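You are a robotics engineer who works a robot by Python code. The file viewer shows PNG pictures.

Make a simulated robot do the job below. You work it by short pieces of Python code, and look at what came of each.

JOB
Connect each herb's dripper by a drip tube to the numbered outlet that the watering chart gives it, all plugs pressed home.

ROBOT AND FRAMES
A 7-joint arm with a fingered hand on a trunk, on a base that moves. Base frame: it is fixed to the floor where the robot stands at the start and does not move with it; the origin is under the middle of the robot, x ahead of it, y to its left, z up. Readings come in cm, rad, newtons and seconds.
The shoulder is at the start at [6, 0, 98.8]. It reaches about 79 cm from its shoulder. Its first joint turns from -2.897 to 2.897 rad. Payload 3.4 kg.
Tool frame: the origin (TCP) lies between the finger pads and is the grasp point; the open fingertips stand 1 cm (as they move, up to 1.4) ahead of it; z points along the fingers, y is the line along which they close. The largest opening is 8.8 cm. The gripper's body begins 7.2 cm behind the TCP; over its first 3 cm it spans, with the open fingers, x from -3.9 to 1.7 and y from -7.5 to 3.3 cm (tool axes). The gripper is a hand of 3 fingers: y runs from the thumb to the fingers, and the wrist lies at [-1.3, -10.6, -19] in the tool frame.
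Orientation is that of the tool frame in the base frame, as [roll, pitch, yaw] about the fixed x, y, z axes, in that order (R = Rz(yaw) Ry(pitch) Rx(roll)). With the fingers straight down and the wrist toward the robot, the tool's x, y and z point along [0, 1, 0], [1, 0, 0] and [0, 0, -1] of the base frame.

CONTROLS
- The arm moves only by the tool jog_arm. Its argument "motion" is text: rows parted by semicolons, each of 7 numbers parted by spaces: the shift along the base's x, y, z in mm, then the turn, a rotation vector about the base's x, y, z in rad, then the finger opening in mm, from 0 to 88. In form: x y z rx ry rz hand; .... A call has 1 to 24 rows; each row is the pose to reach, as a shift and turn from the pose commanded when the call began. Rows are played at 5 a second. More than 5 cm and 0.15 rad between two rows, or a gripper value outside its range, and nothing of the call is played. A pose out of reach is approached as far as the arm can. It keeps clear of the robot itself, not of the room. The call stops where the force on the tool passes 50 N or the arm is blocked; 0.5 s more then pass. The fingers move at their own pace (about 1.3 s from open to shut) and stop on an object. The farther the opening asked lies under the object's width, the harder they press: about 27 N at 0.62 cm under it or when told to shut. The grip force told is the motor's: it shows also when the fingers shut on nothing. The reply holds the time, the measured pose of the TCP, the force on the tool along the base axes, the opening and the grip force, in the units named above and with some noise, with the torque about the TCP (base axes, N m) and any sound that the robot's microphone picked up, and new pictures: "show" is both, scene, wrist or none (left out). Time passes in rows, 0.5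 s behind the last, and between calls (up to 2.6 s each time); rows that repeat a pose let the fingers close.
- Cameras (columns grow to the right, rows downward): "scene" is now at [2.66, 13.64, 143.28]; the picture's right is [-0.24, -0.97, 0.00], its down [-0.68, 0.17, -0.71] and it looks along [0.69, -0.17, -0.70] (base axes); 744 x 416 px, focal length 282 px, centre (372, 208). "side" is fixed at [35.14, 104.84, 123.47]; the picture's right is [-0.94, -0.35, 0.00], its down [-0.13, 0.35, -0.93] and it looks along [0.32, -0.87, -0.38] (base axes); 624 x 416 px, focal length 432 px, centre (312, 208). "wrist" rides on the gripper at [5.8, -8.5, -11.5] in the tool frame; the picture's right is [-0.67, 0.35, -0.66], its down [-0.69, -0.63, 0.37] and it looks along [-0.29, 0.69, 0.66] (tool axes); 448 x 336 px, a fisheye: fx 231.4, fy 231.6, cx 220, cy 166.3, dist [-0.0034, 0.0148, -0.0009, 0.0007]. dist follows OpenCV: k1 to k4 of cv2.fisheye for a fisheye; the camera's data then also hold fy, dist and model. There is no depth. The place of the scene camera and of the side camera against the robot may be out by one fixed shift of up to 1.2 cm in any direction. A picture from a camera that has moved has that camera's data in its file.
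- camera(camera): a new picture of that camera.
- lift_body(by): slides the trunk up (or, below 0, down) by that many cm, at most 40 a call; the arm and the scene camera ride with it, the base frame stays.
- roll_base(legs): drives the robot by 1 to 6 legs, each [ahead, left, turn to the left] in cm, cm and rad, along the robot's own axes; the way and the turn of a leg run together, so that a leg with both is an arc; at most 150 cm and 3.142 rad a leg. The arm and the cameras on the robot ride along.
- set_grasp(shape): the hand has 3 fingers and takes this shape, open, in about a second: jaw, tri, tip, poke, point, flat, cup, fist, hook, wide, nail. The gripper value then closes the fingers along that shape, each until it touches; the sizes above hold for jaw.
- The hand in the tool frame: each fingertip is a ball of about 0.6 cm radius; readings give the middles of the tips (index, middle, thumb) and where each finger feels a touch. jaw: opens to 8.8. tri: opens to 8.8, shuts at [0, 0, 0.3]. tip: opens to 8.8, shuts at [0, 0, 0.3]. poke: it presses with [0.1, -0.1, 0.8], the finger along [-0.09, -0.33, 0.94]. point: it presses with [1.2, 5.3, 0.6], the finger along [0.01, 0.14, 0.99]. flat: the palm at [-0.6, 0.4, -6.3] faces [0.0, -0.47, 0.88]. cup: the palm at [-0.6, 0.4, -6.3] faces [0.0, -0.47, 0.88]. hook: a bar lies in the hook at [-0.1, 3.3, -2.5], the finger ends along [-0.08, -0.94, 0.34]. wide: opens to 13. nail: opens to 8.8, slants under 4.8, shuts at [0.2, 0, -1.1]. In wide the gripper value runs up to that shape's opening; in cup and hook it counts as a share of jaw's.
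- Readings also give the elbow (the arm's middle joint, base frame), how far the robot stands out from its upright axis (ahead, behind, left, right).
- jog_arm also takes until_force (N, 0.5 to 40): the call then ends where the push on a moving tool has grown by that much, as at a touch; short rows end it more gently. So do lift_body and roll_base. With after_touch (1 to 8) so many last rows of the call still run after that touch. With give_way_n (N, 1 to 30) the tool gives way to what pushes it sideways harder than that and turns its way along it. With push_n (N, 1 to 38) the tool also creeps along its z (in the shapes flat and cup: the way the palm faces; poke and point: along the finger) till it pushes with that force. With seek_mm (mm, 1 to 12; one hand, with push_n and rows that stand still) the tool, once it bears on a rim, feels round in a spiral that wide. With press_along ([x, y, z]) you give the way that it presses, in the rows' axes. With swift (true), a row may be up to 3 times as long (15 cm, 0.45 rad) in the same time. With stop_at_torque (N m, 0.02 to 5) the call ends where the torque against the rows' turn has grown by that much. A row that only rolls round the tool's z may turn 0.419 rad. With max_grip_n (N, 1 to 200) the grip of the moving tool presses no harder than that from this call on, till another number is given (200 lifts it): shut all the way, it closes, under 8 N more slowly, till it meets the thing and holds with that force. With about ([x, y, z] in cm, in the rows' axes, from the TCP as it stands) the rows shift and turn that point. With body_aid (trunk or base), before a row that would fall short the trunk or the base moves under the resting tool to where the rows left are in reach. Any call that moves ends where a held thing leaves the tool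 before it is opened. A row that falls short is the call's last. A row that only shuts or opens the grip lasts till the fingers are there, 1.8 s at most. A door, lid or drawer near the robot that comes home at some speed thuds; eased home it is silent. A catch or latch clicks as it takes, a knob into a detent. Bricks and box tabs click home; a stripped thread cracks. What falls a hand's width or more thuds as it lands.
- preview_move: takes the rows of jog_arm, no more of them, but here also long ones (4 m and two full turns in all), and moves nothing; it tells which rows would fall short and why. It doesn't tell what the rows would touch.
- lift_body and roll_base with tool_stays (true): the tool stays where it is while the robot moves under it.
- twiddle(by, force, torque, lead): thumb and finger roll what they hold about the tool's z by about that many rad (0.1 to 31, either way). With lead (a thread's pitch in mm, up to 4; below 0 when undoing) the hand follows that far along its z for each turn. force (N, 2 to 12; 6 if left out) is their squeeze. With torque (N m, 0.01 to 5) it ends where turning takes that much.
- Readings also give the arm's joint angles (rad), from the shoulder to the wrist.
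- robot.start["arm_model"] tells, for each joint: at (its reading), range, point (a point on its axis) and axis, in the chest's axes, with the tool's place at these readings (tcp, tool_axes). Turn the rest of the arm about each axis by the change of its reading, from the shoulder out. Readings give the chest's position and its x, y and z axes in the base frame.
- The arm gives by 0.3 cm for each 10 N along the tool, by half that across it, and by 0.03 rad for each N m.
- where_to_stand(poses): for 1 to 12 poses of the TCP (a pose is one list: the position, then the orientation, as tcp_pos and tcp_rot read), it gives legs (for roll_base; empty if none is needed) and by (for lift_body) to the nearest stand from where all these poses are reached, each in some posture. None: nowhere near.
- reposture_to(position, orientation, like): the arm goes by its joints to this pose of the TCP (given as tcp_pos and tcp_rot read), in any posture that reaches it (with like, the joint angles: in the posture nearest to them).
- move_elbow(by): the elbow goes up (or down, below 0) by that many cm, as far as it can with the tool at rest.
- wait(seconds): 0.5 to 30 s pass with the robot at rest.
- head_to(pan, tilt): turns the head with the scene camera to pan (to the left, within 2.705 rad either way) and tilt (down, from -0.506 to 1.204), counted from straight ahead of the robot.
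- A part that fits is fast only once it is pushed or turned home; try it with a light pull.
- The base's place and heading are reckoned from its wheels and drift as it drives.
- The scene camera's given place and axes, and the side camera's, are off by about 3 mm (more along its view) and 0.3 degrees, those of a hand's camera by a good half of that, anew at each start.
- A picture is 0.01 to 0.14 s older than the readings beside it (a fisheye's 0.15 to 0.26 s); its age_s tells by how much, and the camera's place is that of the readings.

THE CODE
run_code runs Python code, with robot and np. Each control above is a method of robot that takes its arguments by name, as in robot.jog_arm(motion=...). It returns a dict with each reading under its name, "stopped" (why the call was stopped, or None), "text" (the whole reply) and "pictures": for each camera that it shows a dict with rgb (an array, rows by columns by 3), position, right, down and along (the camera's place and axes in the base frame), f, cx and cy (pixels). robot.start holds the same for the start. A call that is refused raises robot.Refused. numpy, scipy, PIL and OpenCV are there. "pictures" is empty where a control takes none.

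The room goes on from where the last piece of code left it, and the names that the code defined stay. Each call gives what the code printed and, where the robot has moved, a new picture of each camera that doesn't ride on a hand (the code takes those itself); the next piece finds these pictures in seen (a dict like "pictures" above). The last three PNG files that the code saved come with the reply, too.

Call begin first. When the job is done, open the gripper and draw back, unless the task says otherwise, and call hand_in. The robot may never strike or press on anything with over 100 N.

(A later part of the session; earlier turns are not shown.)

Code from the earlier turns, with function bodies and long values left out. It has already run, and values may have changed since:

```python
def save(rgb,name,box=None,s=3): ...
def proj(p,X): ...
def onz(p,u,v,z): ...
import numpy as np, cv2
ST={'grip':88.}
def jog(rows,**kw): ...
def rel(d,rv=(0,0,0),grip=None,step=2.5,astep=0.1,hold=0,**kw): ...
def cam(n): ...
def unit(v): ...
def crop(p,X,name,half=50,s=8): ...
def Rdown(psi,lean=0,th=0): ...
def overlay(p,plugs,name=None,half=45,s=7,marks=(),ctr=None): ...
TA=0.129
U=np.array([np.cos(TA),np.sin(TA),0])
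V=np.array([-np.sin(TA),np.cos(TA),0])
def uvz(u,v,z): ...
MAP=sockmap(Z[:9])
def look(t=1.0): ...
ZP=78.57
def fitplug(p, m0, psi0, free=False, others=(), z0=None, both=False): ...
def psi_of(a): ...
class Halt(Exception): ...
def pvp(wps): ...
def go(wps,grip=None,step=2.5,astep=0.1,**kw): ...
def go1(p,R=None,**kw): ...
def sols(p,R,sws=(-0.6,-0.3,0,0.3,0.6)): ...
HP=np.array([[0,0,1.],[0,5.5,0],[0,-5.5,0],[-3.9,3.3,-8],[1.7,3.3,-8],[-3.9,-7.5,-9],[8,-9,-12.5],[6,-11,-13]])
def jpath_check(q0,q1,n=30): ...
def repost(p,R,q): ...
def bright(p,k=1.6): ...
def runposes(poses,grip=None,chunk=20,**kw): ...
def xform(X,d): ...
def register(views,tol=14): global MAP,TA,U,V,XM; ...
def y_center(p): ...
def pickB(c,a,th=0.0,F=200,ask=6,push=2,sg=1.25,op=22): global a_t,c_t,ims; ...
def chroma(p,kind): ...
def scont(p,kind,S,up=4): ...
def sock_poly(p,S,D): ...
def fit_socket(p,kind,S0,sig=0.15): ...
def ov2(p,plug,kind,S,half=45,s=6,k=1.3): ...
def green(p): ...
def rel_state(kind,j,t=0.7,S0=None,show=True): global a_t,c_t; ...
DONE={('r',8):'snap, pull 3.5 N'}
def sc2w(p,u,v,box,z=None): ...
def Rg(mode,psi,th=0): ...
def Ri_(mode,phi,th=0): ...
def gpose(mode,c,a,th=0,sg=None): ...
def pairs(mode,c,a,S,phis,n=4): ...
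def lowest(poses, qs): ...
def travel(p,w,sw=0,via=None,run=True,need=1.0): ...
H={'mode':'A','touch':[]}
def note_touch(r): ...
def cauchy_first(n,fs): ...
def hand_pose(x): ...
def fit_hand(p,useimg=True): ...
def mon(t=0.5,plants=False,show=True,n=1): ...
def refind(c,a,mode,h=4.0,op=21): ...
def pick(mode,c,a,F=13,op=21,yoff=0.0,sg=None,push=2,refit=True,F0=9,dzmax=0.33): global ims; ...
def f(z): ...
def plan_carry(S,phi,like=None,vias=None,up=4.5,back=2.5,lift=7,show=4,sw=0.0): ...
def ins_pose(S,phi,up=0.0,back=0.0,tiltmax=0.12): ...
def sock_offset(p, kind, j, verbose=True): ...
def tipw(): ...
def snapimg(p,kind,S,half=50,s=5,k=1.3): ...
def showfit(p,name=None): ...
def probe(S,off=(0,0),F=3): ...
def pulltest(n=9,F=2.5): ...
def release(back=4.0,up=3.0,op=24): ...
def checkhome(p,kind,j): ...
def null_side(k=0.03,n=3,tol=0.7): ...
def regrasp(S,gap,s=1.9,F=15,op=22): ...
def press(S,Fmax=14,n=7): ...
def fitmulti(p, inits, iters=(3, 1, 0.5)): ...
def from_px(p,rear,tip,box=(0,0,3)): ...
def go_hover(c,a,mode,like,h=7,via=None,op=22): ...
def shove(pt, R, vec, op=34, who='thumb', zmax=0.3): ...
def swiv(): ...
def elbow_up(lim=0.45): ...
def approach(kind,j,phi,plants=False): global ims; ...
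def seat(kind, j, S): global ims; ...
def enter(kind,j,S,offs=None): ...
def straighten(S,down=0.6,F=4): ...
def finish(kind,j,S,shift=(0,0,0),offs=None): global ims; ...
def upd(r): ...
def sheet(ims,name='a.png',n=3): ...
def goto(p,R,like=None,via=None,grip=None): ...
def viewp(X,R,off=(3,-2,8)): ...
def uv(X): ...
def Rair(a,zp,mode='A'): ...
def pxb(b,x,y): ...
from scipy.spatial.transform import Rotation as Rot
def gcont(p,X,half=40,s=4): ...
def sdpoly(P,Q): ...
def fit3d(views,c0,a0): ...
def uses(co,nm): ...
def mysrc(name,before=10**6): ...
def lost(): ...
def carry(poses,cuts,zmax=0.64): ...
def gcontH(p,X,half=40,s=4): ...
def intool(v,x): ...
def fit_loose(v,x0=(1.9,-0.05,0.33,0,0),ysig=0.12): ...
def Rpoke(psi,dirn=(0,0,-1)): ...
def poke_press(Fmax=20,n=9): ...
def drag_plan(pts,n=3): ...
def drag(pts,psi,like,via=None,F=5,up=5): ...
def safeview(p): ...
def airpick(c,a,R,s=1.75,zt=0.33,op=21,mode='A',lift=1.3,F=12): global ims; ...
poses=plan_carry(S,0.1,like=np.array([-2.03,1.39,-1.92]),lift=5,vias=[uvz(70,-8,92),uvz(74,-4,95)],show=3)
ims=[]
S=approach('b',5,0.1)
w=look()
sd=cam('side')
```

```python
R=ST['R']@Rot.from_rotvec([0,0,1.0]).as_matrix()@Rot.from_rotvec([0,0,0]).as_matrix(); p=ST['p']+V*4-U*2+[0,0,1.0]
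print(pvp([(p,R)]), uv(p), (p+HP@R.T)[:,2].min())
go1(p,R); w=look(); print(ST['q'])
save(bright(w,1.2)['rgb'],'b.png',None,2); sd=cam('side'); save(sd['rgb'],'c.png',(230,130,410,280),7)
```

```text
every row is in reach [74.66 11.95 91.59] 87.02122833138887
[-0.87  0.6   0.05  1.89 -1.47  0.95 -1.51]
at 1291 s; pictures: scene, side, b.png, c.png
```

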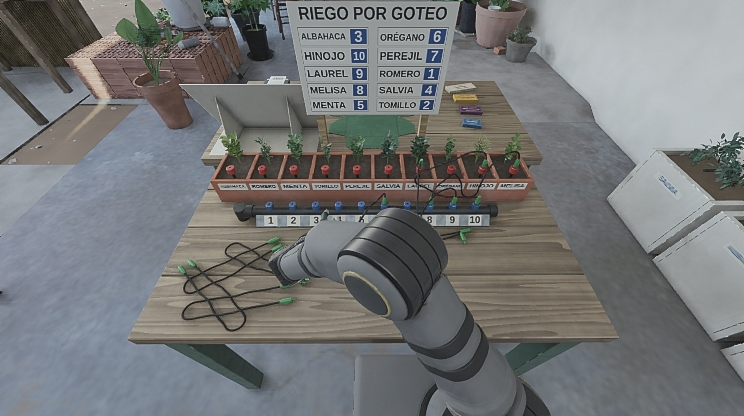

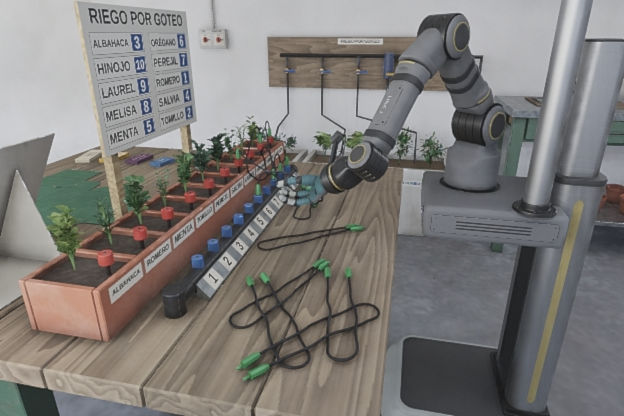

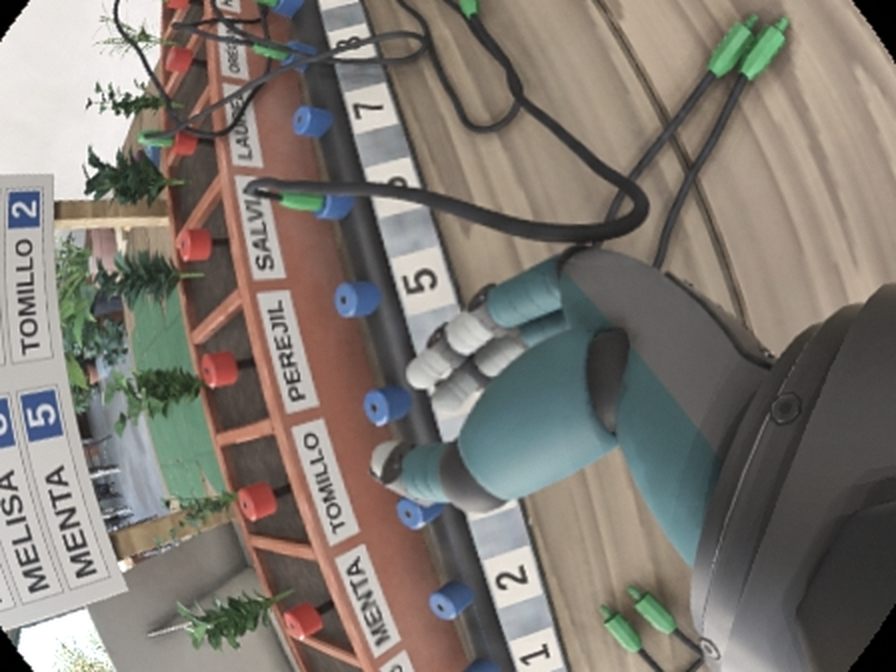

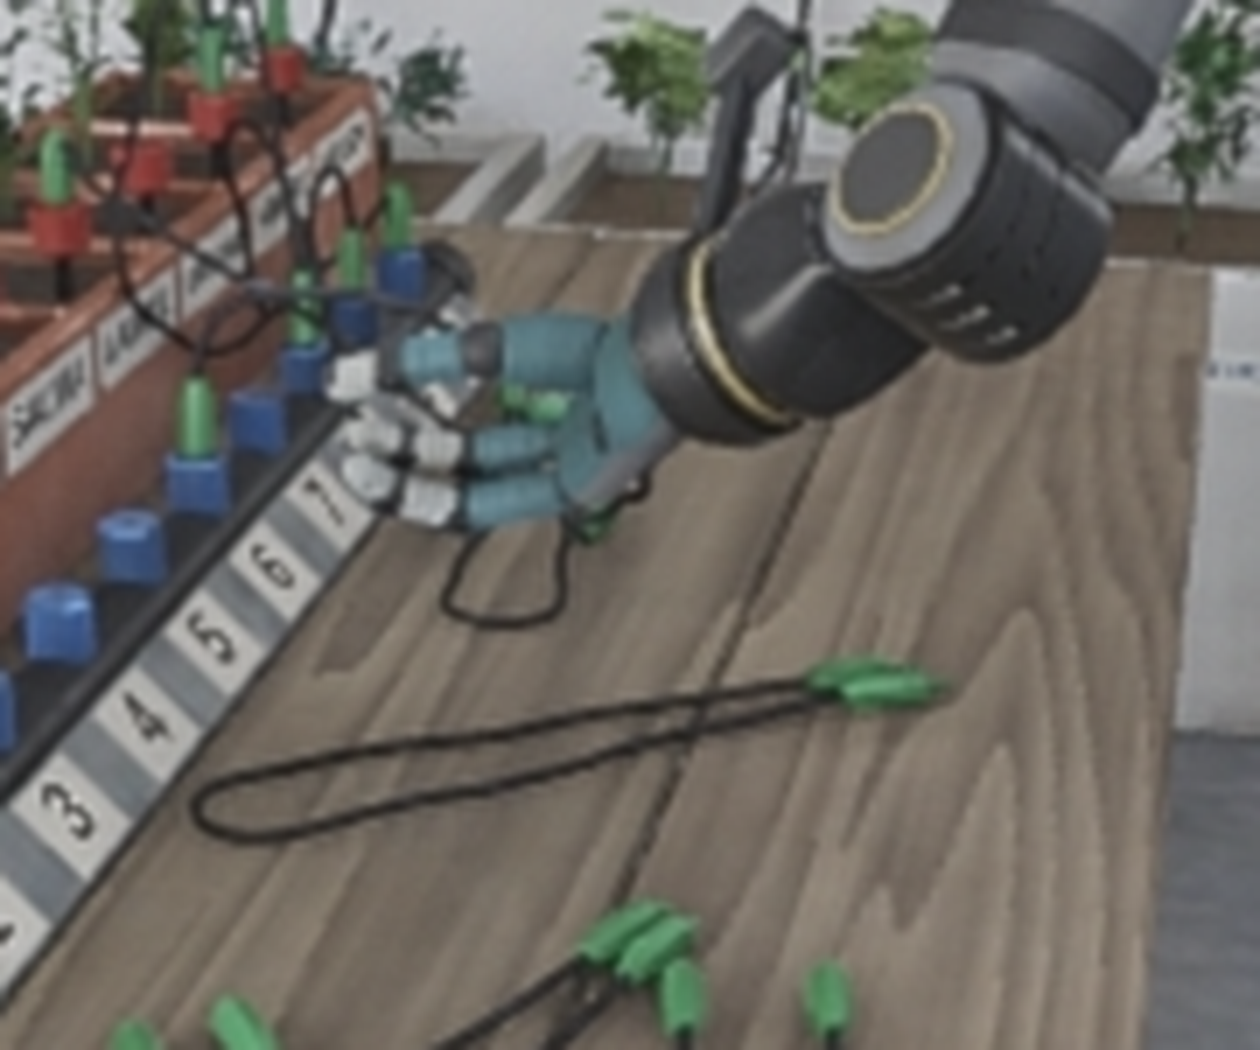

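```python
rel(V*2+np.array([0,0,10.]))
R=Rdown(-1.44,0.0); p=uvz(72,-20,96); safeview(p)
v1=goto(p,R,via=uvz(74,-4,106),grip=24); print(ST['q'])
save(bright(v1,1.3)['rgb'],'a.png',(0,0,336,336),4)
```

```text
goto q [ 1.82  0.33  1.69  2.19 -0.5   0.39  0.16] 0.35 0.3796416822444497
travel rows 22 clear 18.2 end [ 73.91 -11.03  96.  ]
Traceback (most recent call last):
  File "code178", line 4, in <module>
    v1=goto(p,R,via=uvz(74,-4,106),grip=24); print(ST['q'])
  File "code105", line 8, in goto
    travel(p,q[4:],sw,via=via)
    ~~~~~~^^^^^^^^^^^^^^^^^^^^
Refused: row 2 steps farther than a row can; nothing moved
at 1292 s; pictures: scene, side
```

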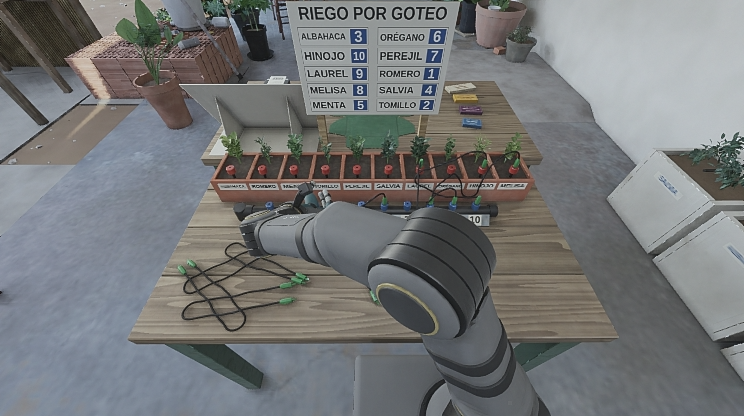

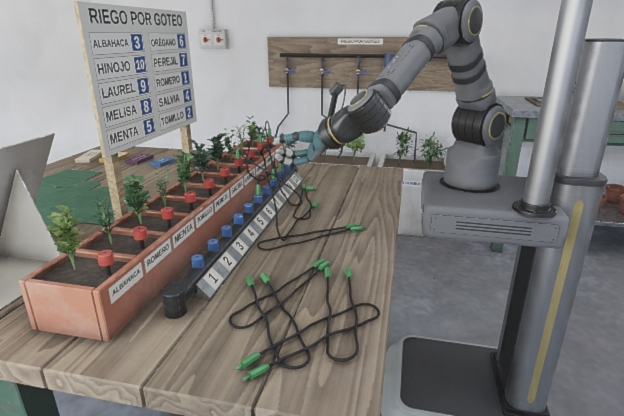

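```python
print(mysrc('runposes')); print(mysrc('jplan'))
_runposes=runposes
def runposes(poses,grip=None,chunk=20,**kw):
    out=[]; p0,R0=ST['p'],ST['R']
    for p,R in poses:
        rv=Rot.from_matrix(R@R0.T).as_rotvec(); n=int(max(np.linalg.norm(p-p0)/4.5,np.linalg.norm(rv)/0.135))+1
        for i in range(1,n+1): out.append((p0+(p-p0)*i/n,Rot.from_rotvec(rv*i/n).as_matrix()@R0))
        p0,R0=p,R
    return _runposes(out,grip,chunk,**kw)
def goto(p,R,like=None,via=None,grip=None):
    like=ST['q'][4:] if like is None else np.array(like)
    S_=sols(p,R,(-0.35,0,0.35))
    if not S_: raise Halt('no solution')
    q,sw,m=min(S_,key=lambda s:np.abs(s[0][4:]-like).sum()+4*abs(s[1])+3*max(0,0.3-s[2]))
    print('goto q',q,sw,round(m,2))
    travel(p,q[4:],sw,via=via)
    go1(p,R,**({} if grip is None else {'grip':grip}))
    return look()
p=uvz(75,-20,96)
v1=goto(p,R,like=[0,0.4,0],via=uvz(76,-4,106),grip=24); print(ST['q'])
save(bright(v1,1.3)['rgb'],'a.png',(0,0,336,336),4)
```

```text
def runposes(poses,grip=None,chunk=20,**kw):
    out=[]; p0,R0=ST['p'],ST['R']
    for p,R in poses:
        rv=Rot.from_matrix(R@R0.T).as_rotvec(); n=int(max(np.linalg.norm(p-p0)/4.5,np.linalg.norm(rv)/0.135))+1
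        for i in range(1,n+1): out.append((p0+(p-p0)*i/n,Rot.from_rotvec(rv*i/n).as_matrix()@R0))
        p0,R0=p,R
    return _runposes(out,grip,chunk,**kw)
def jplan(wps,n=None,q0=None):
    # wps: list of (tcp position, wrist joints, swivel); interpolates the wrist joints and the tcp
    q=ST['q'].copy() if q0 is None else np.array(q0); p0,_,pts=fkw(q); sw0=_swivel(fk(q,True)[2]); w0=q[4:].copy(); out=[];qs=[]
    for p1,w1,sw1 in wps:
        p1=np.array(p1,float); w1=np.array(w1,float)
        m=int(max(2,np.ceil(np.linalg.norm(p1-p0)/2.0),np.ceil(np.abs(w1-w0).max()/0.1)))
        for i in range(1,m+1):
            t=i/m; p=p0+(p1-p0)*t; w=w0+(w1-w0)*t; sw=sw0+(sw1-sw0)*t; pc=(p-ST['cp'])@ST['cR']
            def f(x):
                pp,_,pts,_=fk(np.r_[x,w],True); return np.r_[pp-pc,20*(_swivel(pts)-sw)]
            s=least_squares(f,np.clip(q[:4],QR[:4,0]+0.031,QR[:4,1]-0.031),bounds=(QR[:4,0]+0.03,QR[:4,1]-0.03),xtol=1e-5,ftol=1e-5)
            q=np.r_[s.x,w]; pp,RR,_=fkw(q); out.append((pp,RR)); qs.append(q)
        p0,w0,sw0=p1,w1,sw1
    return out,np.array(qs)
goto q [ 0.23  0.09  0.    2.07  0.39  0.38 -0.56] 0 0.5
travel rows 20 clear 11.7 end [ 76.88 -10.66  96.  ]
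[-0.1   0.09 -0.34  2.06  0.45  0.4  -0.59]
at 1304 s; pictures: scene, side, a.png
```

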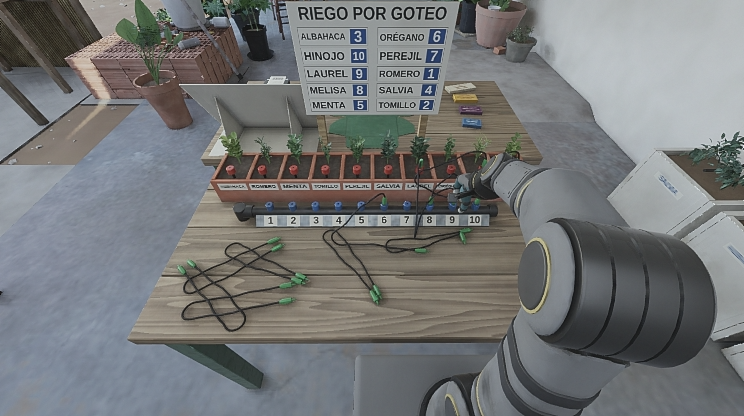

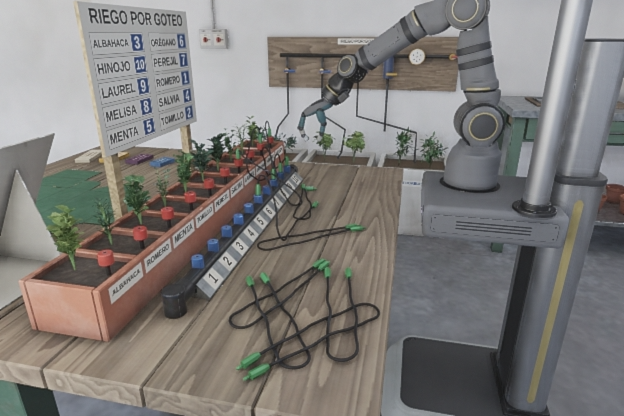

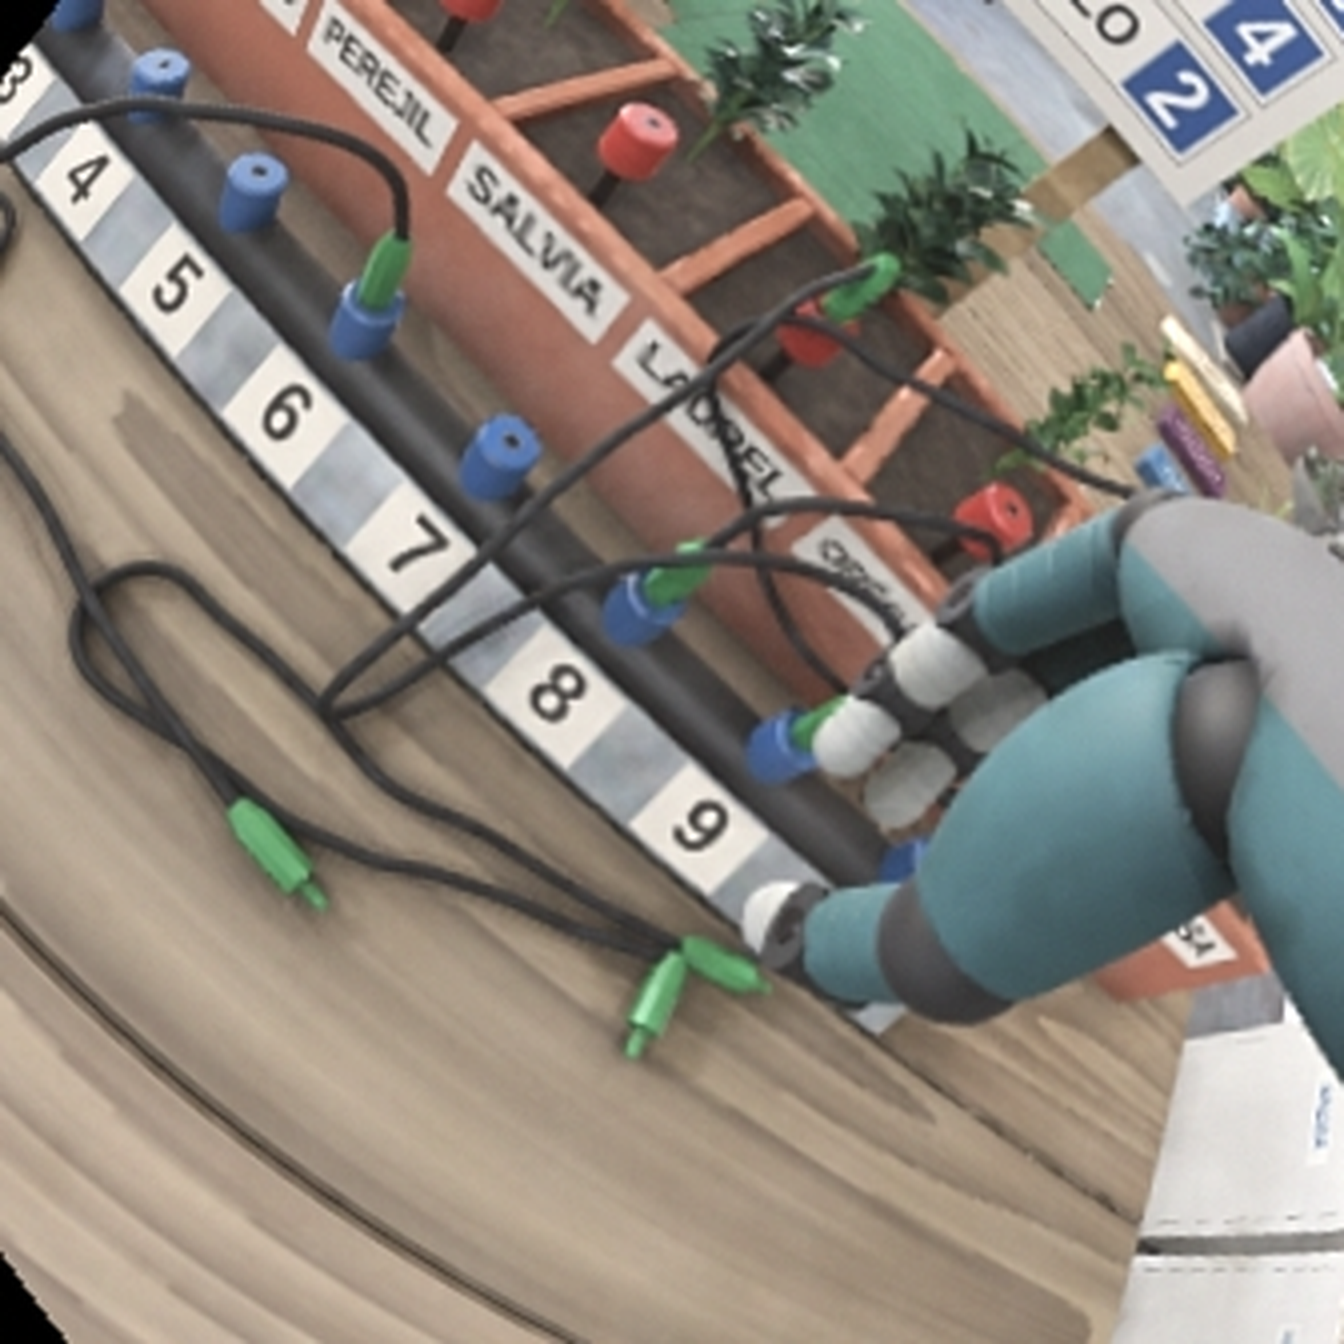

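```python
for nm,px in dict(t0=(0,440),t1=(50,520),x1=(90,600),x2=(160,720),rear=(238,805),tip=(322,905),T7bend=(72,635),T7a_rear=(678,957),T7a_tip=(632,1055),T7b_rear=(685,945),T7b_tip=(768,990),U=(328,712)).items():
    print(nm,uv(onz(v1,px[0]/4,px[1]/4,78.4)))
SCp=cam('scene'); box=(310,190,6); save(SCp['rgb'],'a.png',(310,190,520,350),6)
```

```text
t0 [74.62  4.03 78.4 ]
t1 [74.32  0.38 78.4 ]
x1 [73.68 -2.75 78.4 ]
x2 [72.82 -7.24 78.4 ]
rear [ 72.75 -10.85  78.4 ]
tip [ 72.28 -14.79  78.4 ]
T7bend [72.49 -3.25 78.4 ]
T7a_rear [ 79.01 -25.55  78.4 ]
T7a_tip [ 74.96 -25.92  78.4 ]
T7b_rear [ 79.56 -25.55  78.4 ]
T7b_tip [ 80.26 -29.37  78.4 ]
U [ 77.1  -10.89  78.4 ]
at 1304 s; pictures: a.png
```

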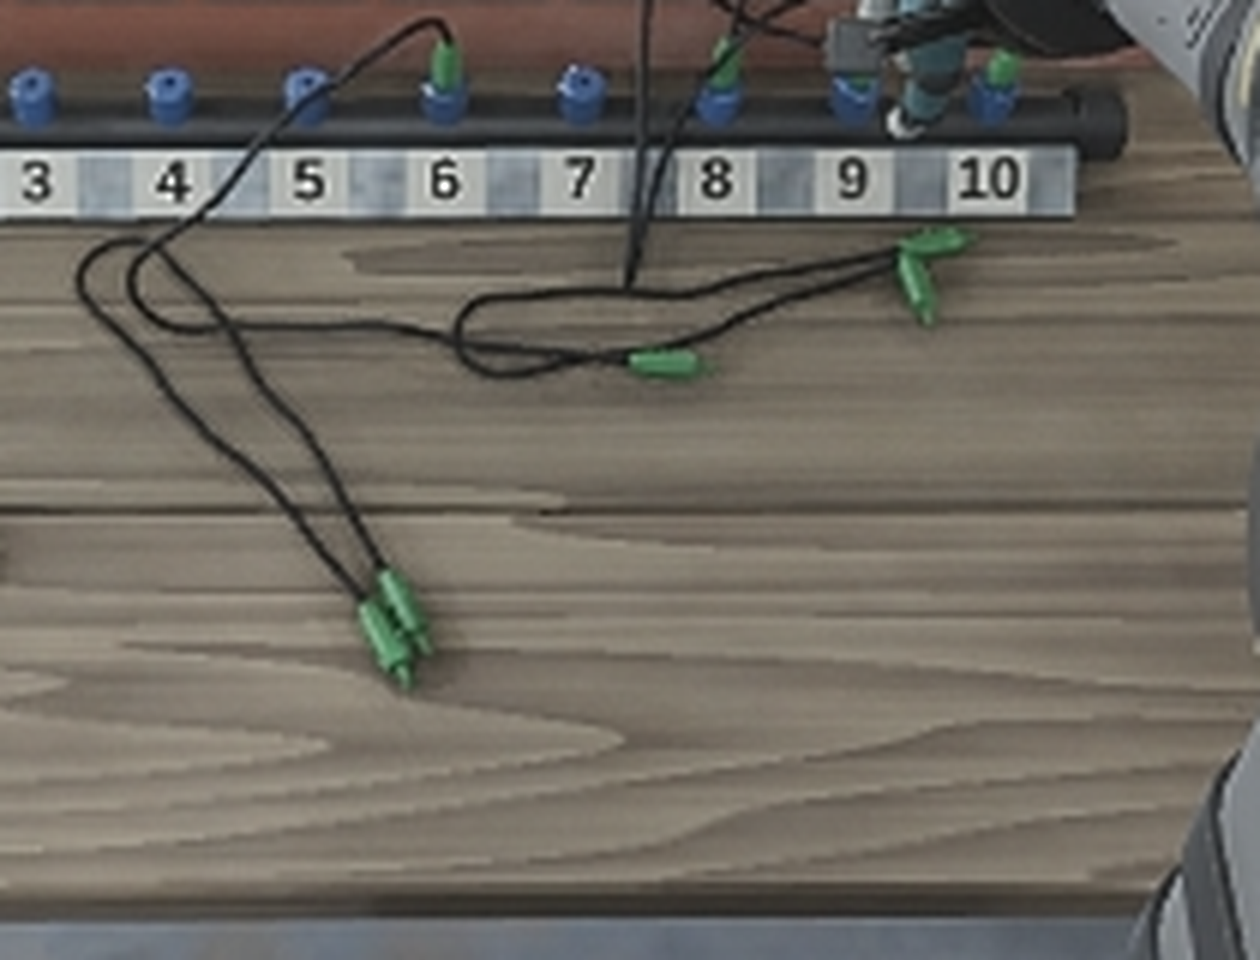

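```python
R=Rg('A',TA+np.pi); pt=uvz(73.45,-14.9,ZP)
hp=pt+[0,0,8]-V*2.5
print([(s[0],s[1]) for s in sols(hp,R,(0,))]); pairs('A',uvz(69.8,-11,ZP),-U,MAP['r'][7],[0.1,0.3,-0.1])
v=goto(hp,R,like=[2.3,-0.9,-0.3],grip=34); print(ST['q'])
c,a,e,fr=fitplug(v,uvz(72.6,-12.3,ZP),TA-np.pi/2-0.1); print(uv(c),uv(a),e,fr)
pt=c+a*0.9+U*1.15
overlay(bright(v,1.3),[(c,a)],'a.png',half=70,s=6,marks=[pt])
```

```text
[(array([-0.18,  0.52, -0.  ,  1.8 , -0.74,  1.08,  2.19]), 0), (array([-0.18,  0.52, -0.  ,  1.8 ,  2.41, -1.08, -0.95]), 0)]
A 1.95 phi 0.1 g [-0.34  0.71 -0.    1.8   2.41 -1.01 -0.71] 0 i [ 0.01  0.96  0.    1.59  0.62 -1.07  1.24]
A 2.07 phi -0.1 g [-0.34  0.71 -0.    1.8   2.41 -1.01 -0.71] 0 i [-0.07  1.02  0.    1.46  0.93 -1.14  1.06]
A 2.14 phi 0.1 g [ 0.08  0.78  0.5   1.8   2.09 -1.21 -0.54] 0.35 i [ 0.01  0.96  0.    1.59  0.62 -1.07  1.24]
A 2.19 phi -0.1 g [ 0.08  0.78  0.5   1.8   2.09 -1.21 -0.54] 0.35 i [-0.07  1.02  0.    1.46  0.93 -1.14  1.06]
wd grasp 41.0 40.8 ins [45.3, 44.3, 47.4]
goto q [-0.18  0.52 -0.    1.8   2.41 -1.08 -0.95] 0 0.46
travel rows 20 clear 10.3 end [73.63 -8.33 88.42]
[ 2.   -1.24  1.73  1.8   0.67  1.04  1.21]
[ 72.42 -13.75  78.57] [-0.08 -1.    0.  ] 0.16686181949834616 1.0
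at 1312 s; pictures: scene, side, a.png
```

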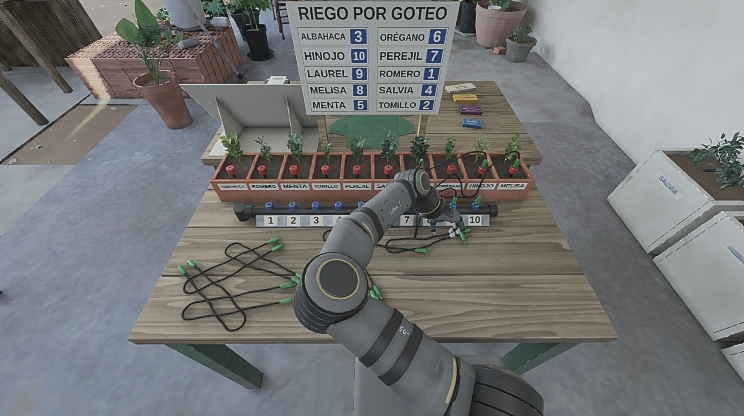

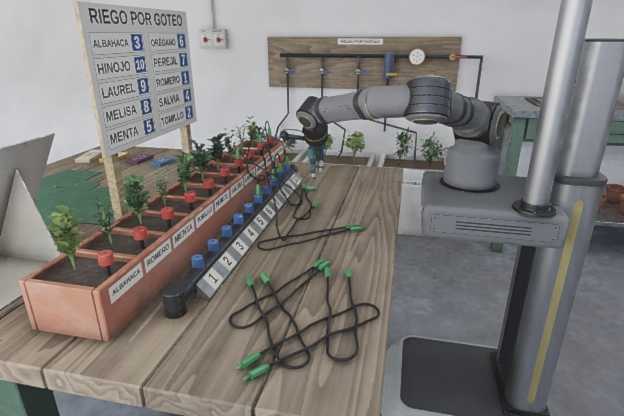

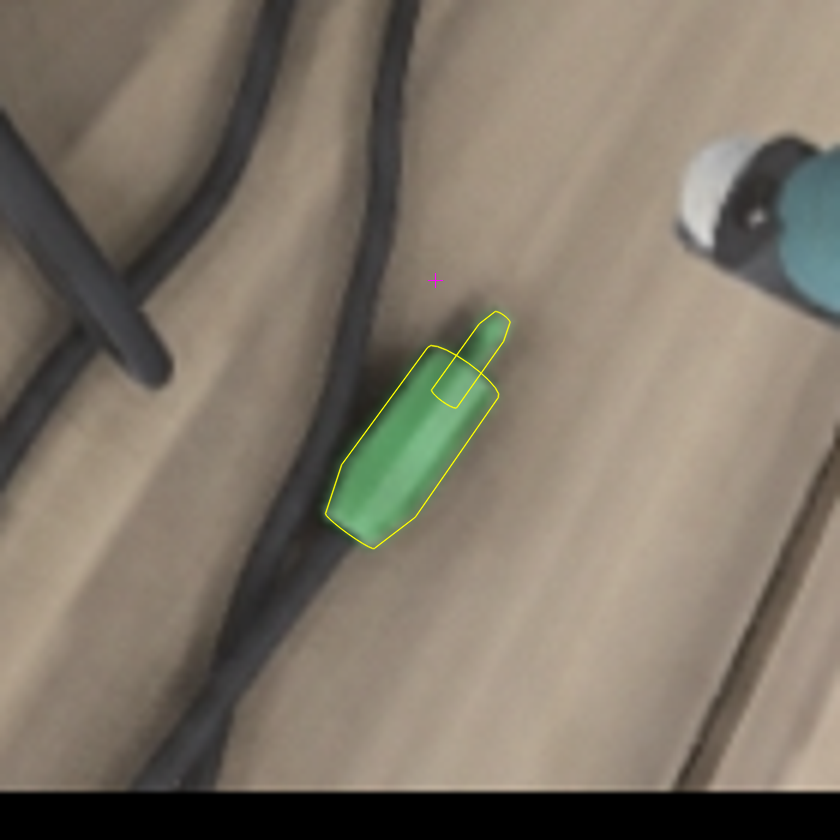

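```python
def goto2(p,R,like=None,grip=None,h=104):
    # empty hand: change the posture by the joints high over the table where needed
    p=np.array(p,float); like=ST['q'][4:] if like is None else np.array(like)
    S_=sols(p,R,(0,)) or sols(p,R,(-0.35,0.35))
    if not S_: raise Halt('no solution')
    q=min(S_,key=lambda s:np.abs(s[0][4:]-like).sum()+3*max(0,0.25-s[2]))[0]
    q0=ST['q']
    if q0[1]>0 and np.sign(q0[5])==np.sign(q[5]) and min(abs(q0[5]),abs(q[5]))>0.3 and abs(swiv())<0.7:
        return goto(p,R,like=q[4:],grip=grip)
    if ST['p'][2]<h-2:
        e=np.array([0,0,h-ST['p'][2]])-U*max(0,ST['p']@U-78); rel(e)
    for dz in (0,4,8):
        p1=p+[0,0,max(0,h+dz-p[2])]; p1=p1-U*max(0,p1@U-78)
        S1=[s for s in sols(p1,R,(0,)) if np.sign(s[0][5])==np.sign(q[5]) and s[0][1]>0] or sols(p1,R,(0,))
        if not S1: continue
        q1=min(S1,key=lambda s:np.abs(s[0][4:]-q[4:]).sum())[0]; lz,fu=jpath_check(ST['q'],q1)
        if lz>94 and fu<(104 if lz>100 else 92): break
        rel([0,0,4])
    else: raise Halt('no safe joint path %s %s'%(lz,fu))
    repost(p1,R,q1); go1(p,R,**({} if grip is None else {'grip':grip})); v=look(); print('q',ST['q']); return v
v=goto2(hp,R,like=[2.4,-1.08,-0.95],grip=34)
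im=shove(pt,R,-U*4.3+V*2.3); sheet([im],'a.png')
c,a=refind(uvz(69.5,-11.5,ZP),-U,'A')
```

```text
joint path: lowest z, farthest u (np.float64(103.0), np.float64(85.3))
q [-0.15  0.53  0.02  1.8   2.4  -1.08 -0.95]
shove dz 0.06 [None, [-0.62, 2.26, 1.02], [0.27, -2.72, 1.05]] [0.42, 0.19, 1.25]
refind [69.43 -2.77 78.57] -1.897 0.17 0.94
at 1335 s; pictures: scene, side, a.png, b.png
```

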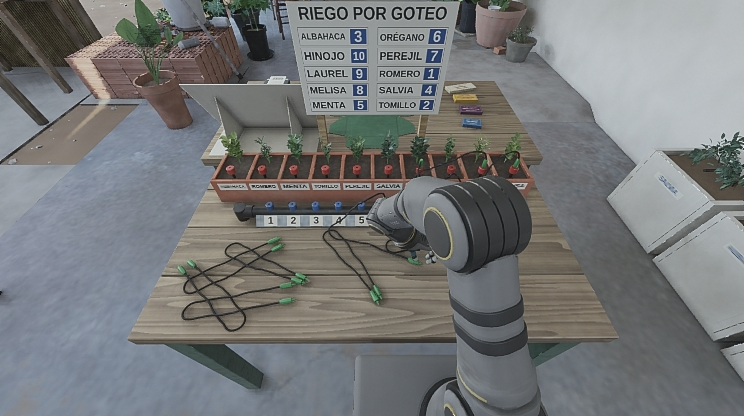

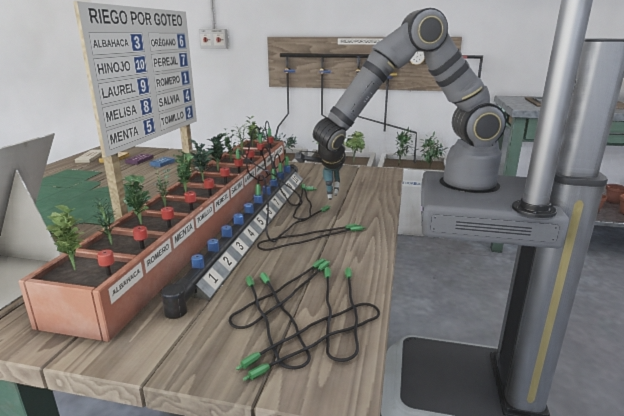

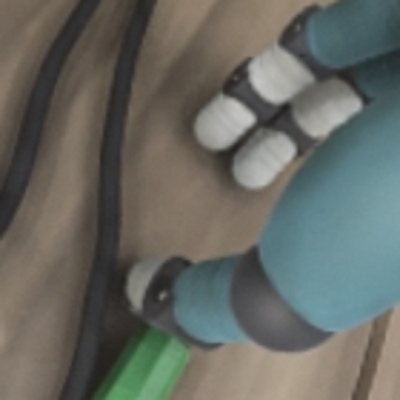

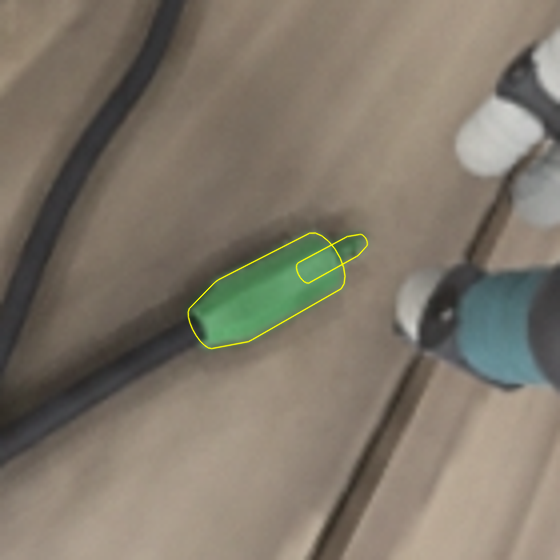

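```python
from scipy import ndimage as ndi
def findtube(v,X,d,L=1.6,W=1.1):
    d=unit(np.r_[d[:2],0]); n=np.cross([0,0,1],d); X=np.r_[X[:2],78.2]; g=np.asarray(v['rgb']).astype(float).mean(2); ss=np.arange(-L,L+0.01,0.2); ts=np.arange(-W,W+0.01,0.04); P=[]
    for s in ss:
        px=np.array([np.ravel(proj(v,X+d*s+n*t)) for t in ts]); val=ndi.map_coordinates(g,[px[:,1],px[:,0]],order=1,mode='nearest')
        sm=ndi.uniform_filter1d(val,9); k=np.argmin(sm); hi=np.percentile(val,80); m=(np.abs(ts-ts[k])<0.42)
        w=np.clip((hi*0.35+val[m].min()*0.65)-val,0,None)*m
        if hi-sm[k]>20 and w.sum()>0: P.append((s,(w*ts).sum()/w.sum()))
    P=np.array(P); co=np.polyfit(P[:,0],P[:,1],1); res=P[:,1]-np.polyval(co,P[:,0]); k=np.abs(res)<max(0.08,2*res.std()); co=np.polyfit(P[k,0],P[k,1],1)
    print('tube off %.2f ang %.2f res %.2f n %d'%(co[1],co[0],res[k].std(),k.sum()))
    return X+n*co[1],unit(d+n*co[0])
ims=[]
pick2('A',c,a,op=21,lean=0.0,post=0,F=10,F0=9)
X=sc2w(SCp,335,480,box,78.2); d=unit(sc2w(SCp,375,555,box,78.2)-sc2w(SCp,305,430,box,78.2)); print(uv(X),uv(d))
R=Rg('A',psi_of(d)); hp=X+d*3.0+[0,0,5.0]
go([(ST['p']+[0,0,2.5],ST['R']),(hp,R)],step=1.5); mon(0.7); v=ST['w']
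X,d=findtube(v,X,d); print(uv(X),uv(d))
ims.append(overlay(bright(v,1.3),[],None,half=70,s=4,marks=[X-d*1.5,X,X+d*1.5],ctr=X)); sheet(ims,n=3)
```

```text
fit [ 0.02 -0.04  0.  ] -0.003 0.31 0.68
down dz 0.11 tool [-1.58 -0.14  0.4 ] [-1. -0. -0.] [0.01, 0.09, 0.71] [[0.87, 1.62, 0.99], None, [0.31, -2.04, 0.95]] [[0.73, 1.7, 1.0], [-0.6, 1.54, 1.09], None]
shut 0.61 9.0 [[0.6, 0.46, 0.39], [-0.94, 0.38, 0.45], [0.11, -0.82, 0.29]] None
t 1346 w 0.54 g 8.6 x [ 1.57 -0.2   0.46  0.03 -0.07  0.2 ] tip [-2.64 -0.28  0.65] (0.19, 58, np.float64(-0.19), np.float64(-0.02)) 
t 1348 w 0.55 g 10.3 x [ 1.59 -0.2   0.45  0.08 -0.05  0.21] tip [-2.65 -0.41  0.6 ] (0.18, 55, np.float64(-0.19), np.float64(0.1)) 
[66.64  3.76 78.2 ] [-0.89 -0.46  0.  ]
t 1352 w 0.54 g 9.6 x [ 1.62 -0.2   0.43  0.06 -0.01  0.19] tip [-2.69 -0.37  0.46] (0.11, 59, np.float64(-0.2), np.float64(0.07)) 
tube off 0.29 ang 0.03 res 0.02 n 15
[66.78  3.5  78.2 ] [-0.87 -0.49  0.  ]
at 1352 s; pictures: scene, side, a.png
```

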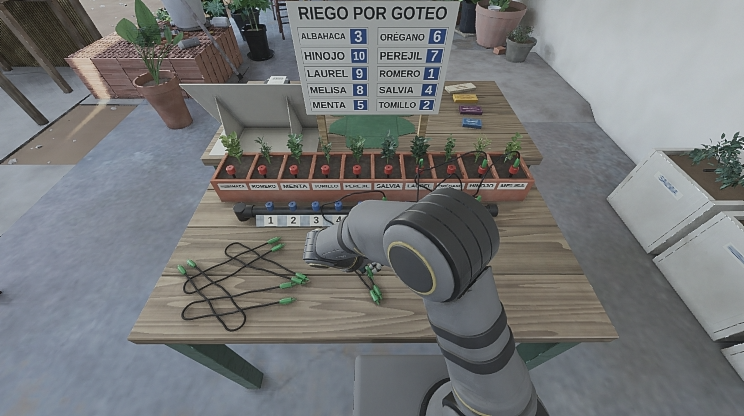

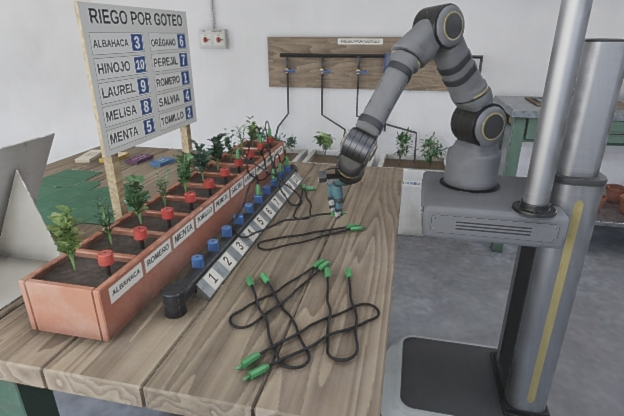

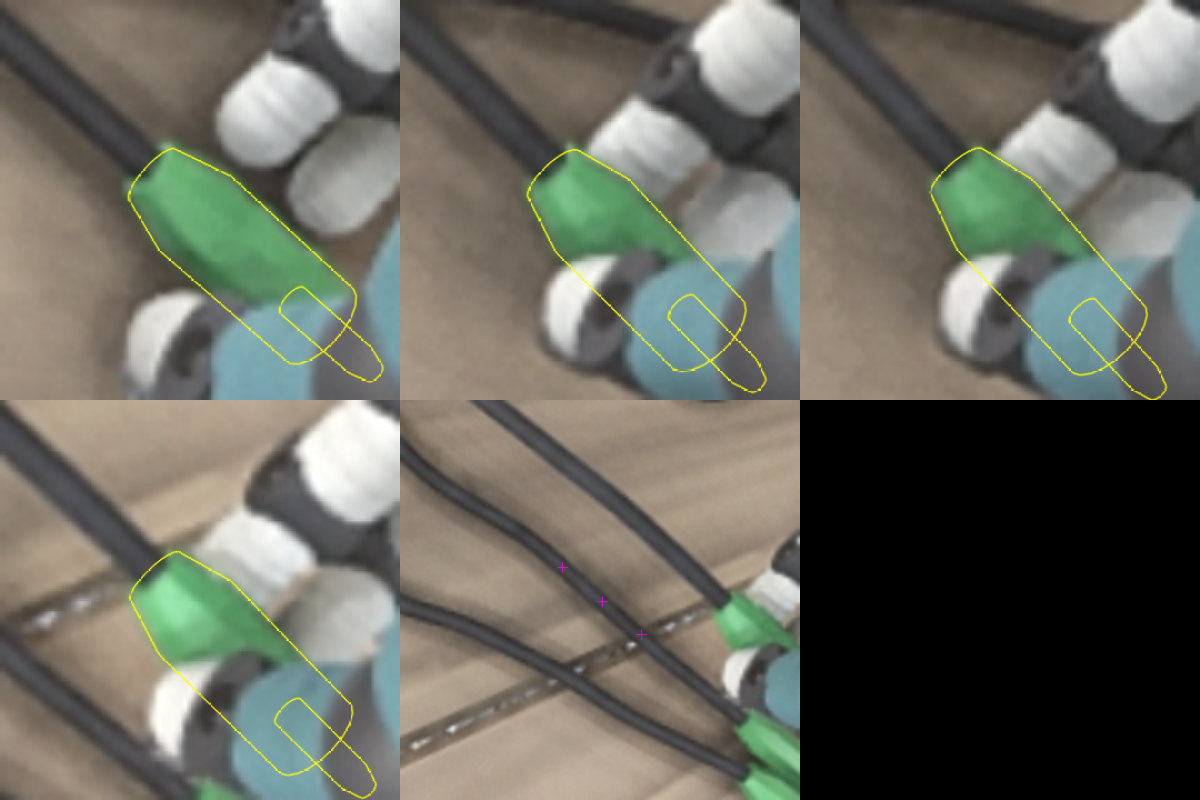

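```python
def reseat(X,d,zt=0.28,s=1.75,F=12):
    global ims
    sg=-1 if H['mode']=='A' else 1
    R=Rg(H['mode'],psi_of(d)); g=np.array([0,H['x'][1],H['x'][2]]); tp=np.r_[X[:2],78.98]-R@g
    go1(tp+[0,0,0.8],R,step=1.2); look(0.7); e=tp-ST['p']
    r=jog([[e[0]*10,e[1]*10,-2,0,0,0,0]]+[[e[0]*10,e[1]*10,-2-0.6*(i+1),0,0,0,0] for i in range(15)],until_force=1.2); mon(0.5)
    g=np.array([0,H['x'][1],H['x'][2]]); za=(ST['p']+ST['R']@g)[2]; print('plug axis z %.2f'%za,'lateral %.2f'%((ST['p']+ST['R']@g-X)@np.cross([0,0,1],d)),ST['r']['mean force'],ST['r'].get('touch'))
    dz=H['x'][2]-zt; ds=s-H['x'][0]; fz=max(0,ST['r']['mean force'][2])
    jog([[0,0,0,0,0,0,14.5]]*3); v=look(0.5); ims.append(intool(v,H['x'][:5]))
    e=-d*ds+np.array([0,0,-dz+fz*0.03]); rel(e,grip=14.5,until_force=2); v=look(0.5); ims.append(intool(v,[s,H['x'][1],zt,0,0])); print('lowered',e,ST['r'].get('touch'),ST['r']['mean force'])
    r=jog([[0,0,0,0,0,0,4]]*2,max_grip_n=9); print('shut',r['width'],r.get('touch'))
    if r['width']<0.4: jog([[0,0,0,0,0,0,24]]*3); sheet(ims); raise Halt('no hold')
    H.update(touch=[],x=np.array([s,-0.1,zt,0.02,0.]),snap=False); note_touch(r)
    r=rel([0,0,1.5],step=0.5,grip=0); note_touch(r); mon(0.5); lost()
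    r=jog([[0,0,0,0,0,0,0]]*2,max_grip_n=F); note_touch(r); mon(0.5,n=2); lost()
ims=[]
reseat(X-d*0.8,d)
sheet(ims,n=3)
```

```text
t 1358 w 0.52 g 10.3 x [ 1.6  -0.19  0.46  0.07 -0.02  0.1 ] tip [-2.67 -0.38  0.53] (0.13, 55, np.float64(-0.19), np.float64(0.08)) 
plug axis z 78.91 lateral -0.10 [0.32, -0.29, 0.94] [[0.49, 0.54, 0.44], [-0.84, 0.41, 0.29], [0.02, -0.79, 0.34]]
lowered [ 0.12  0.09 -0.15] None [-0.2, -0.42, 0.57]
shut 0.38 None
Traceback (most recent call last):
  File "code184", line 18, in <module>
    reseat(X-d*0.8,d)
    ~~~~~~^^^^^^^^^^^
  File "code184", line 13, in reseat
    if r['width']<0.4: jog([[0,0,0,0,0,0,24]]*3); sheet(ims); raise Halt('no hold')
                                                              ^^^^^^^^^^^^^^^^^^^^^
Halt: no hold
at 1363 s; pictures: scene, side, a.png
```

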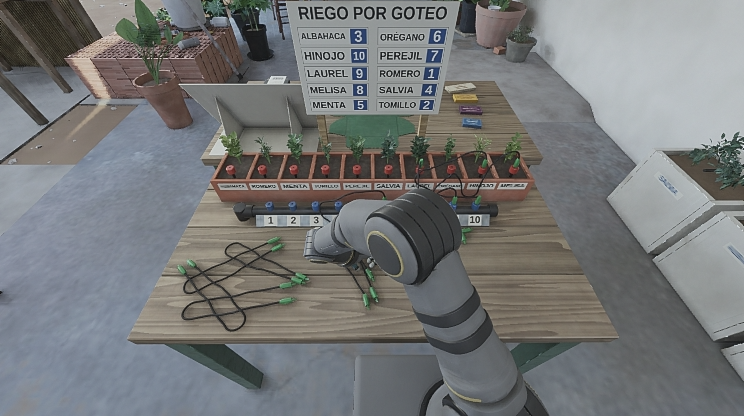

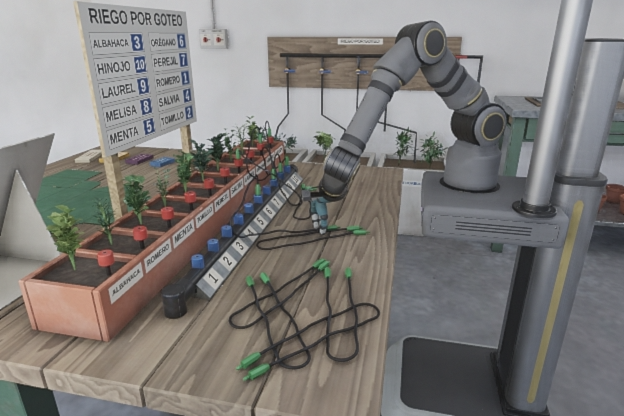

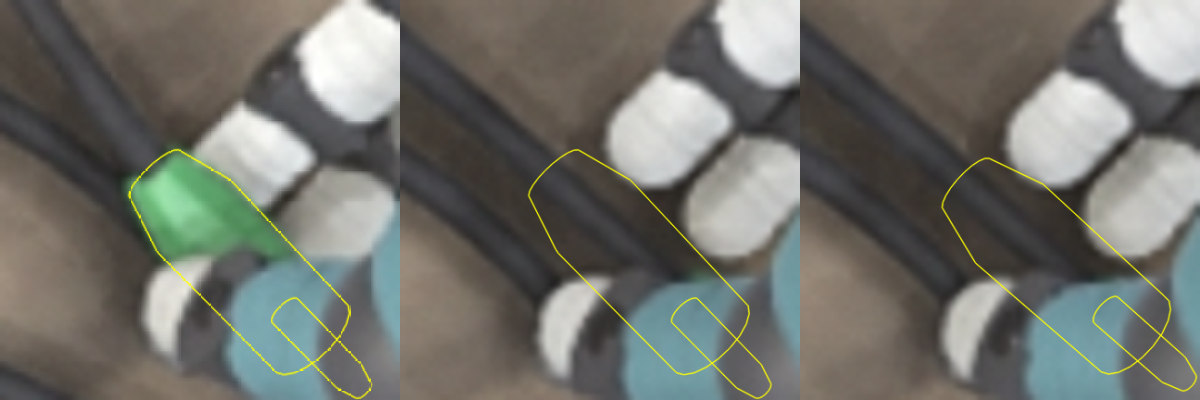

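```python
rel(np.array([0,0,5.])+d*5.5,step=1.5); v=look()
save(bright(v,1.3)['rgb'],'a.png',(0,60,280,336),4)
SCp=cam('scene'); save(SCp['rgb'],'b.png',(310,190,520,350),6)
```

```text
at 1366 s; pictures: scene, side, a.png, b.png
```

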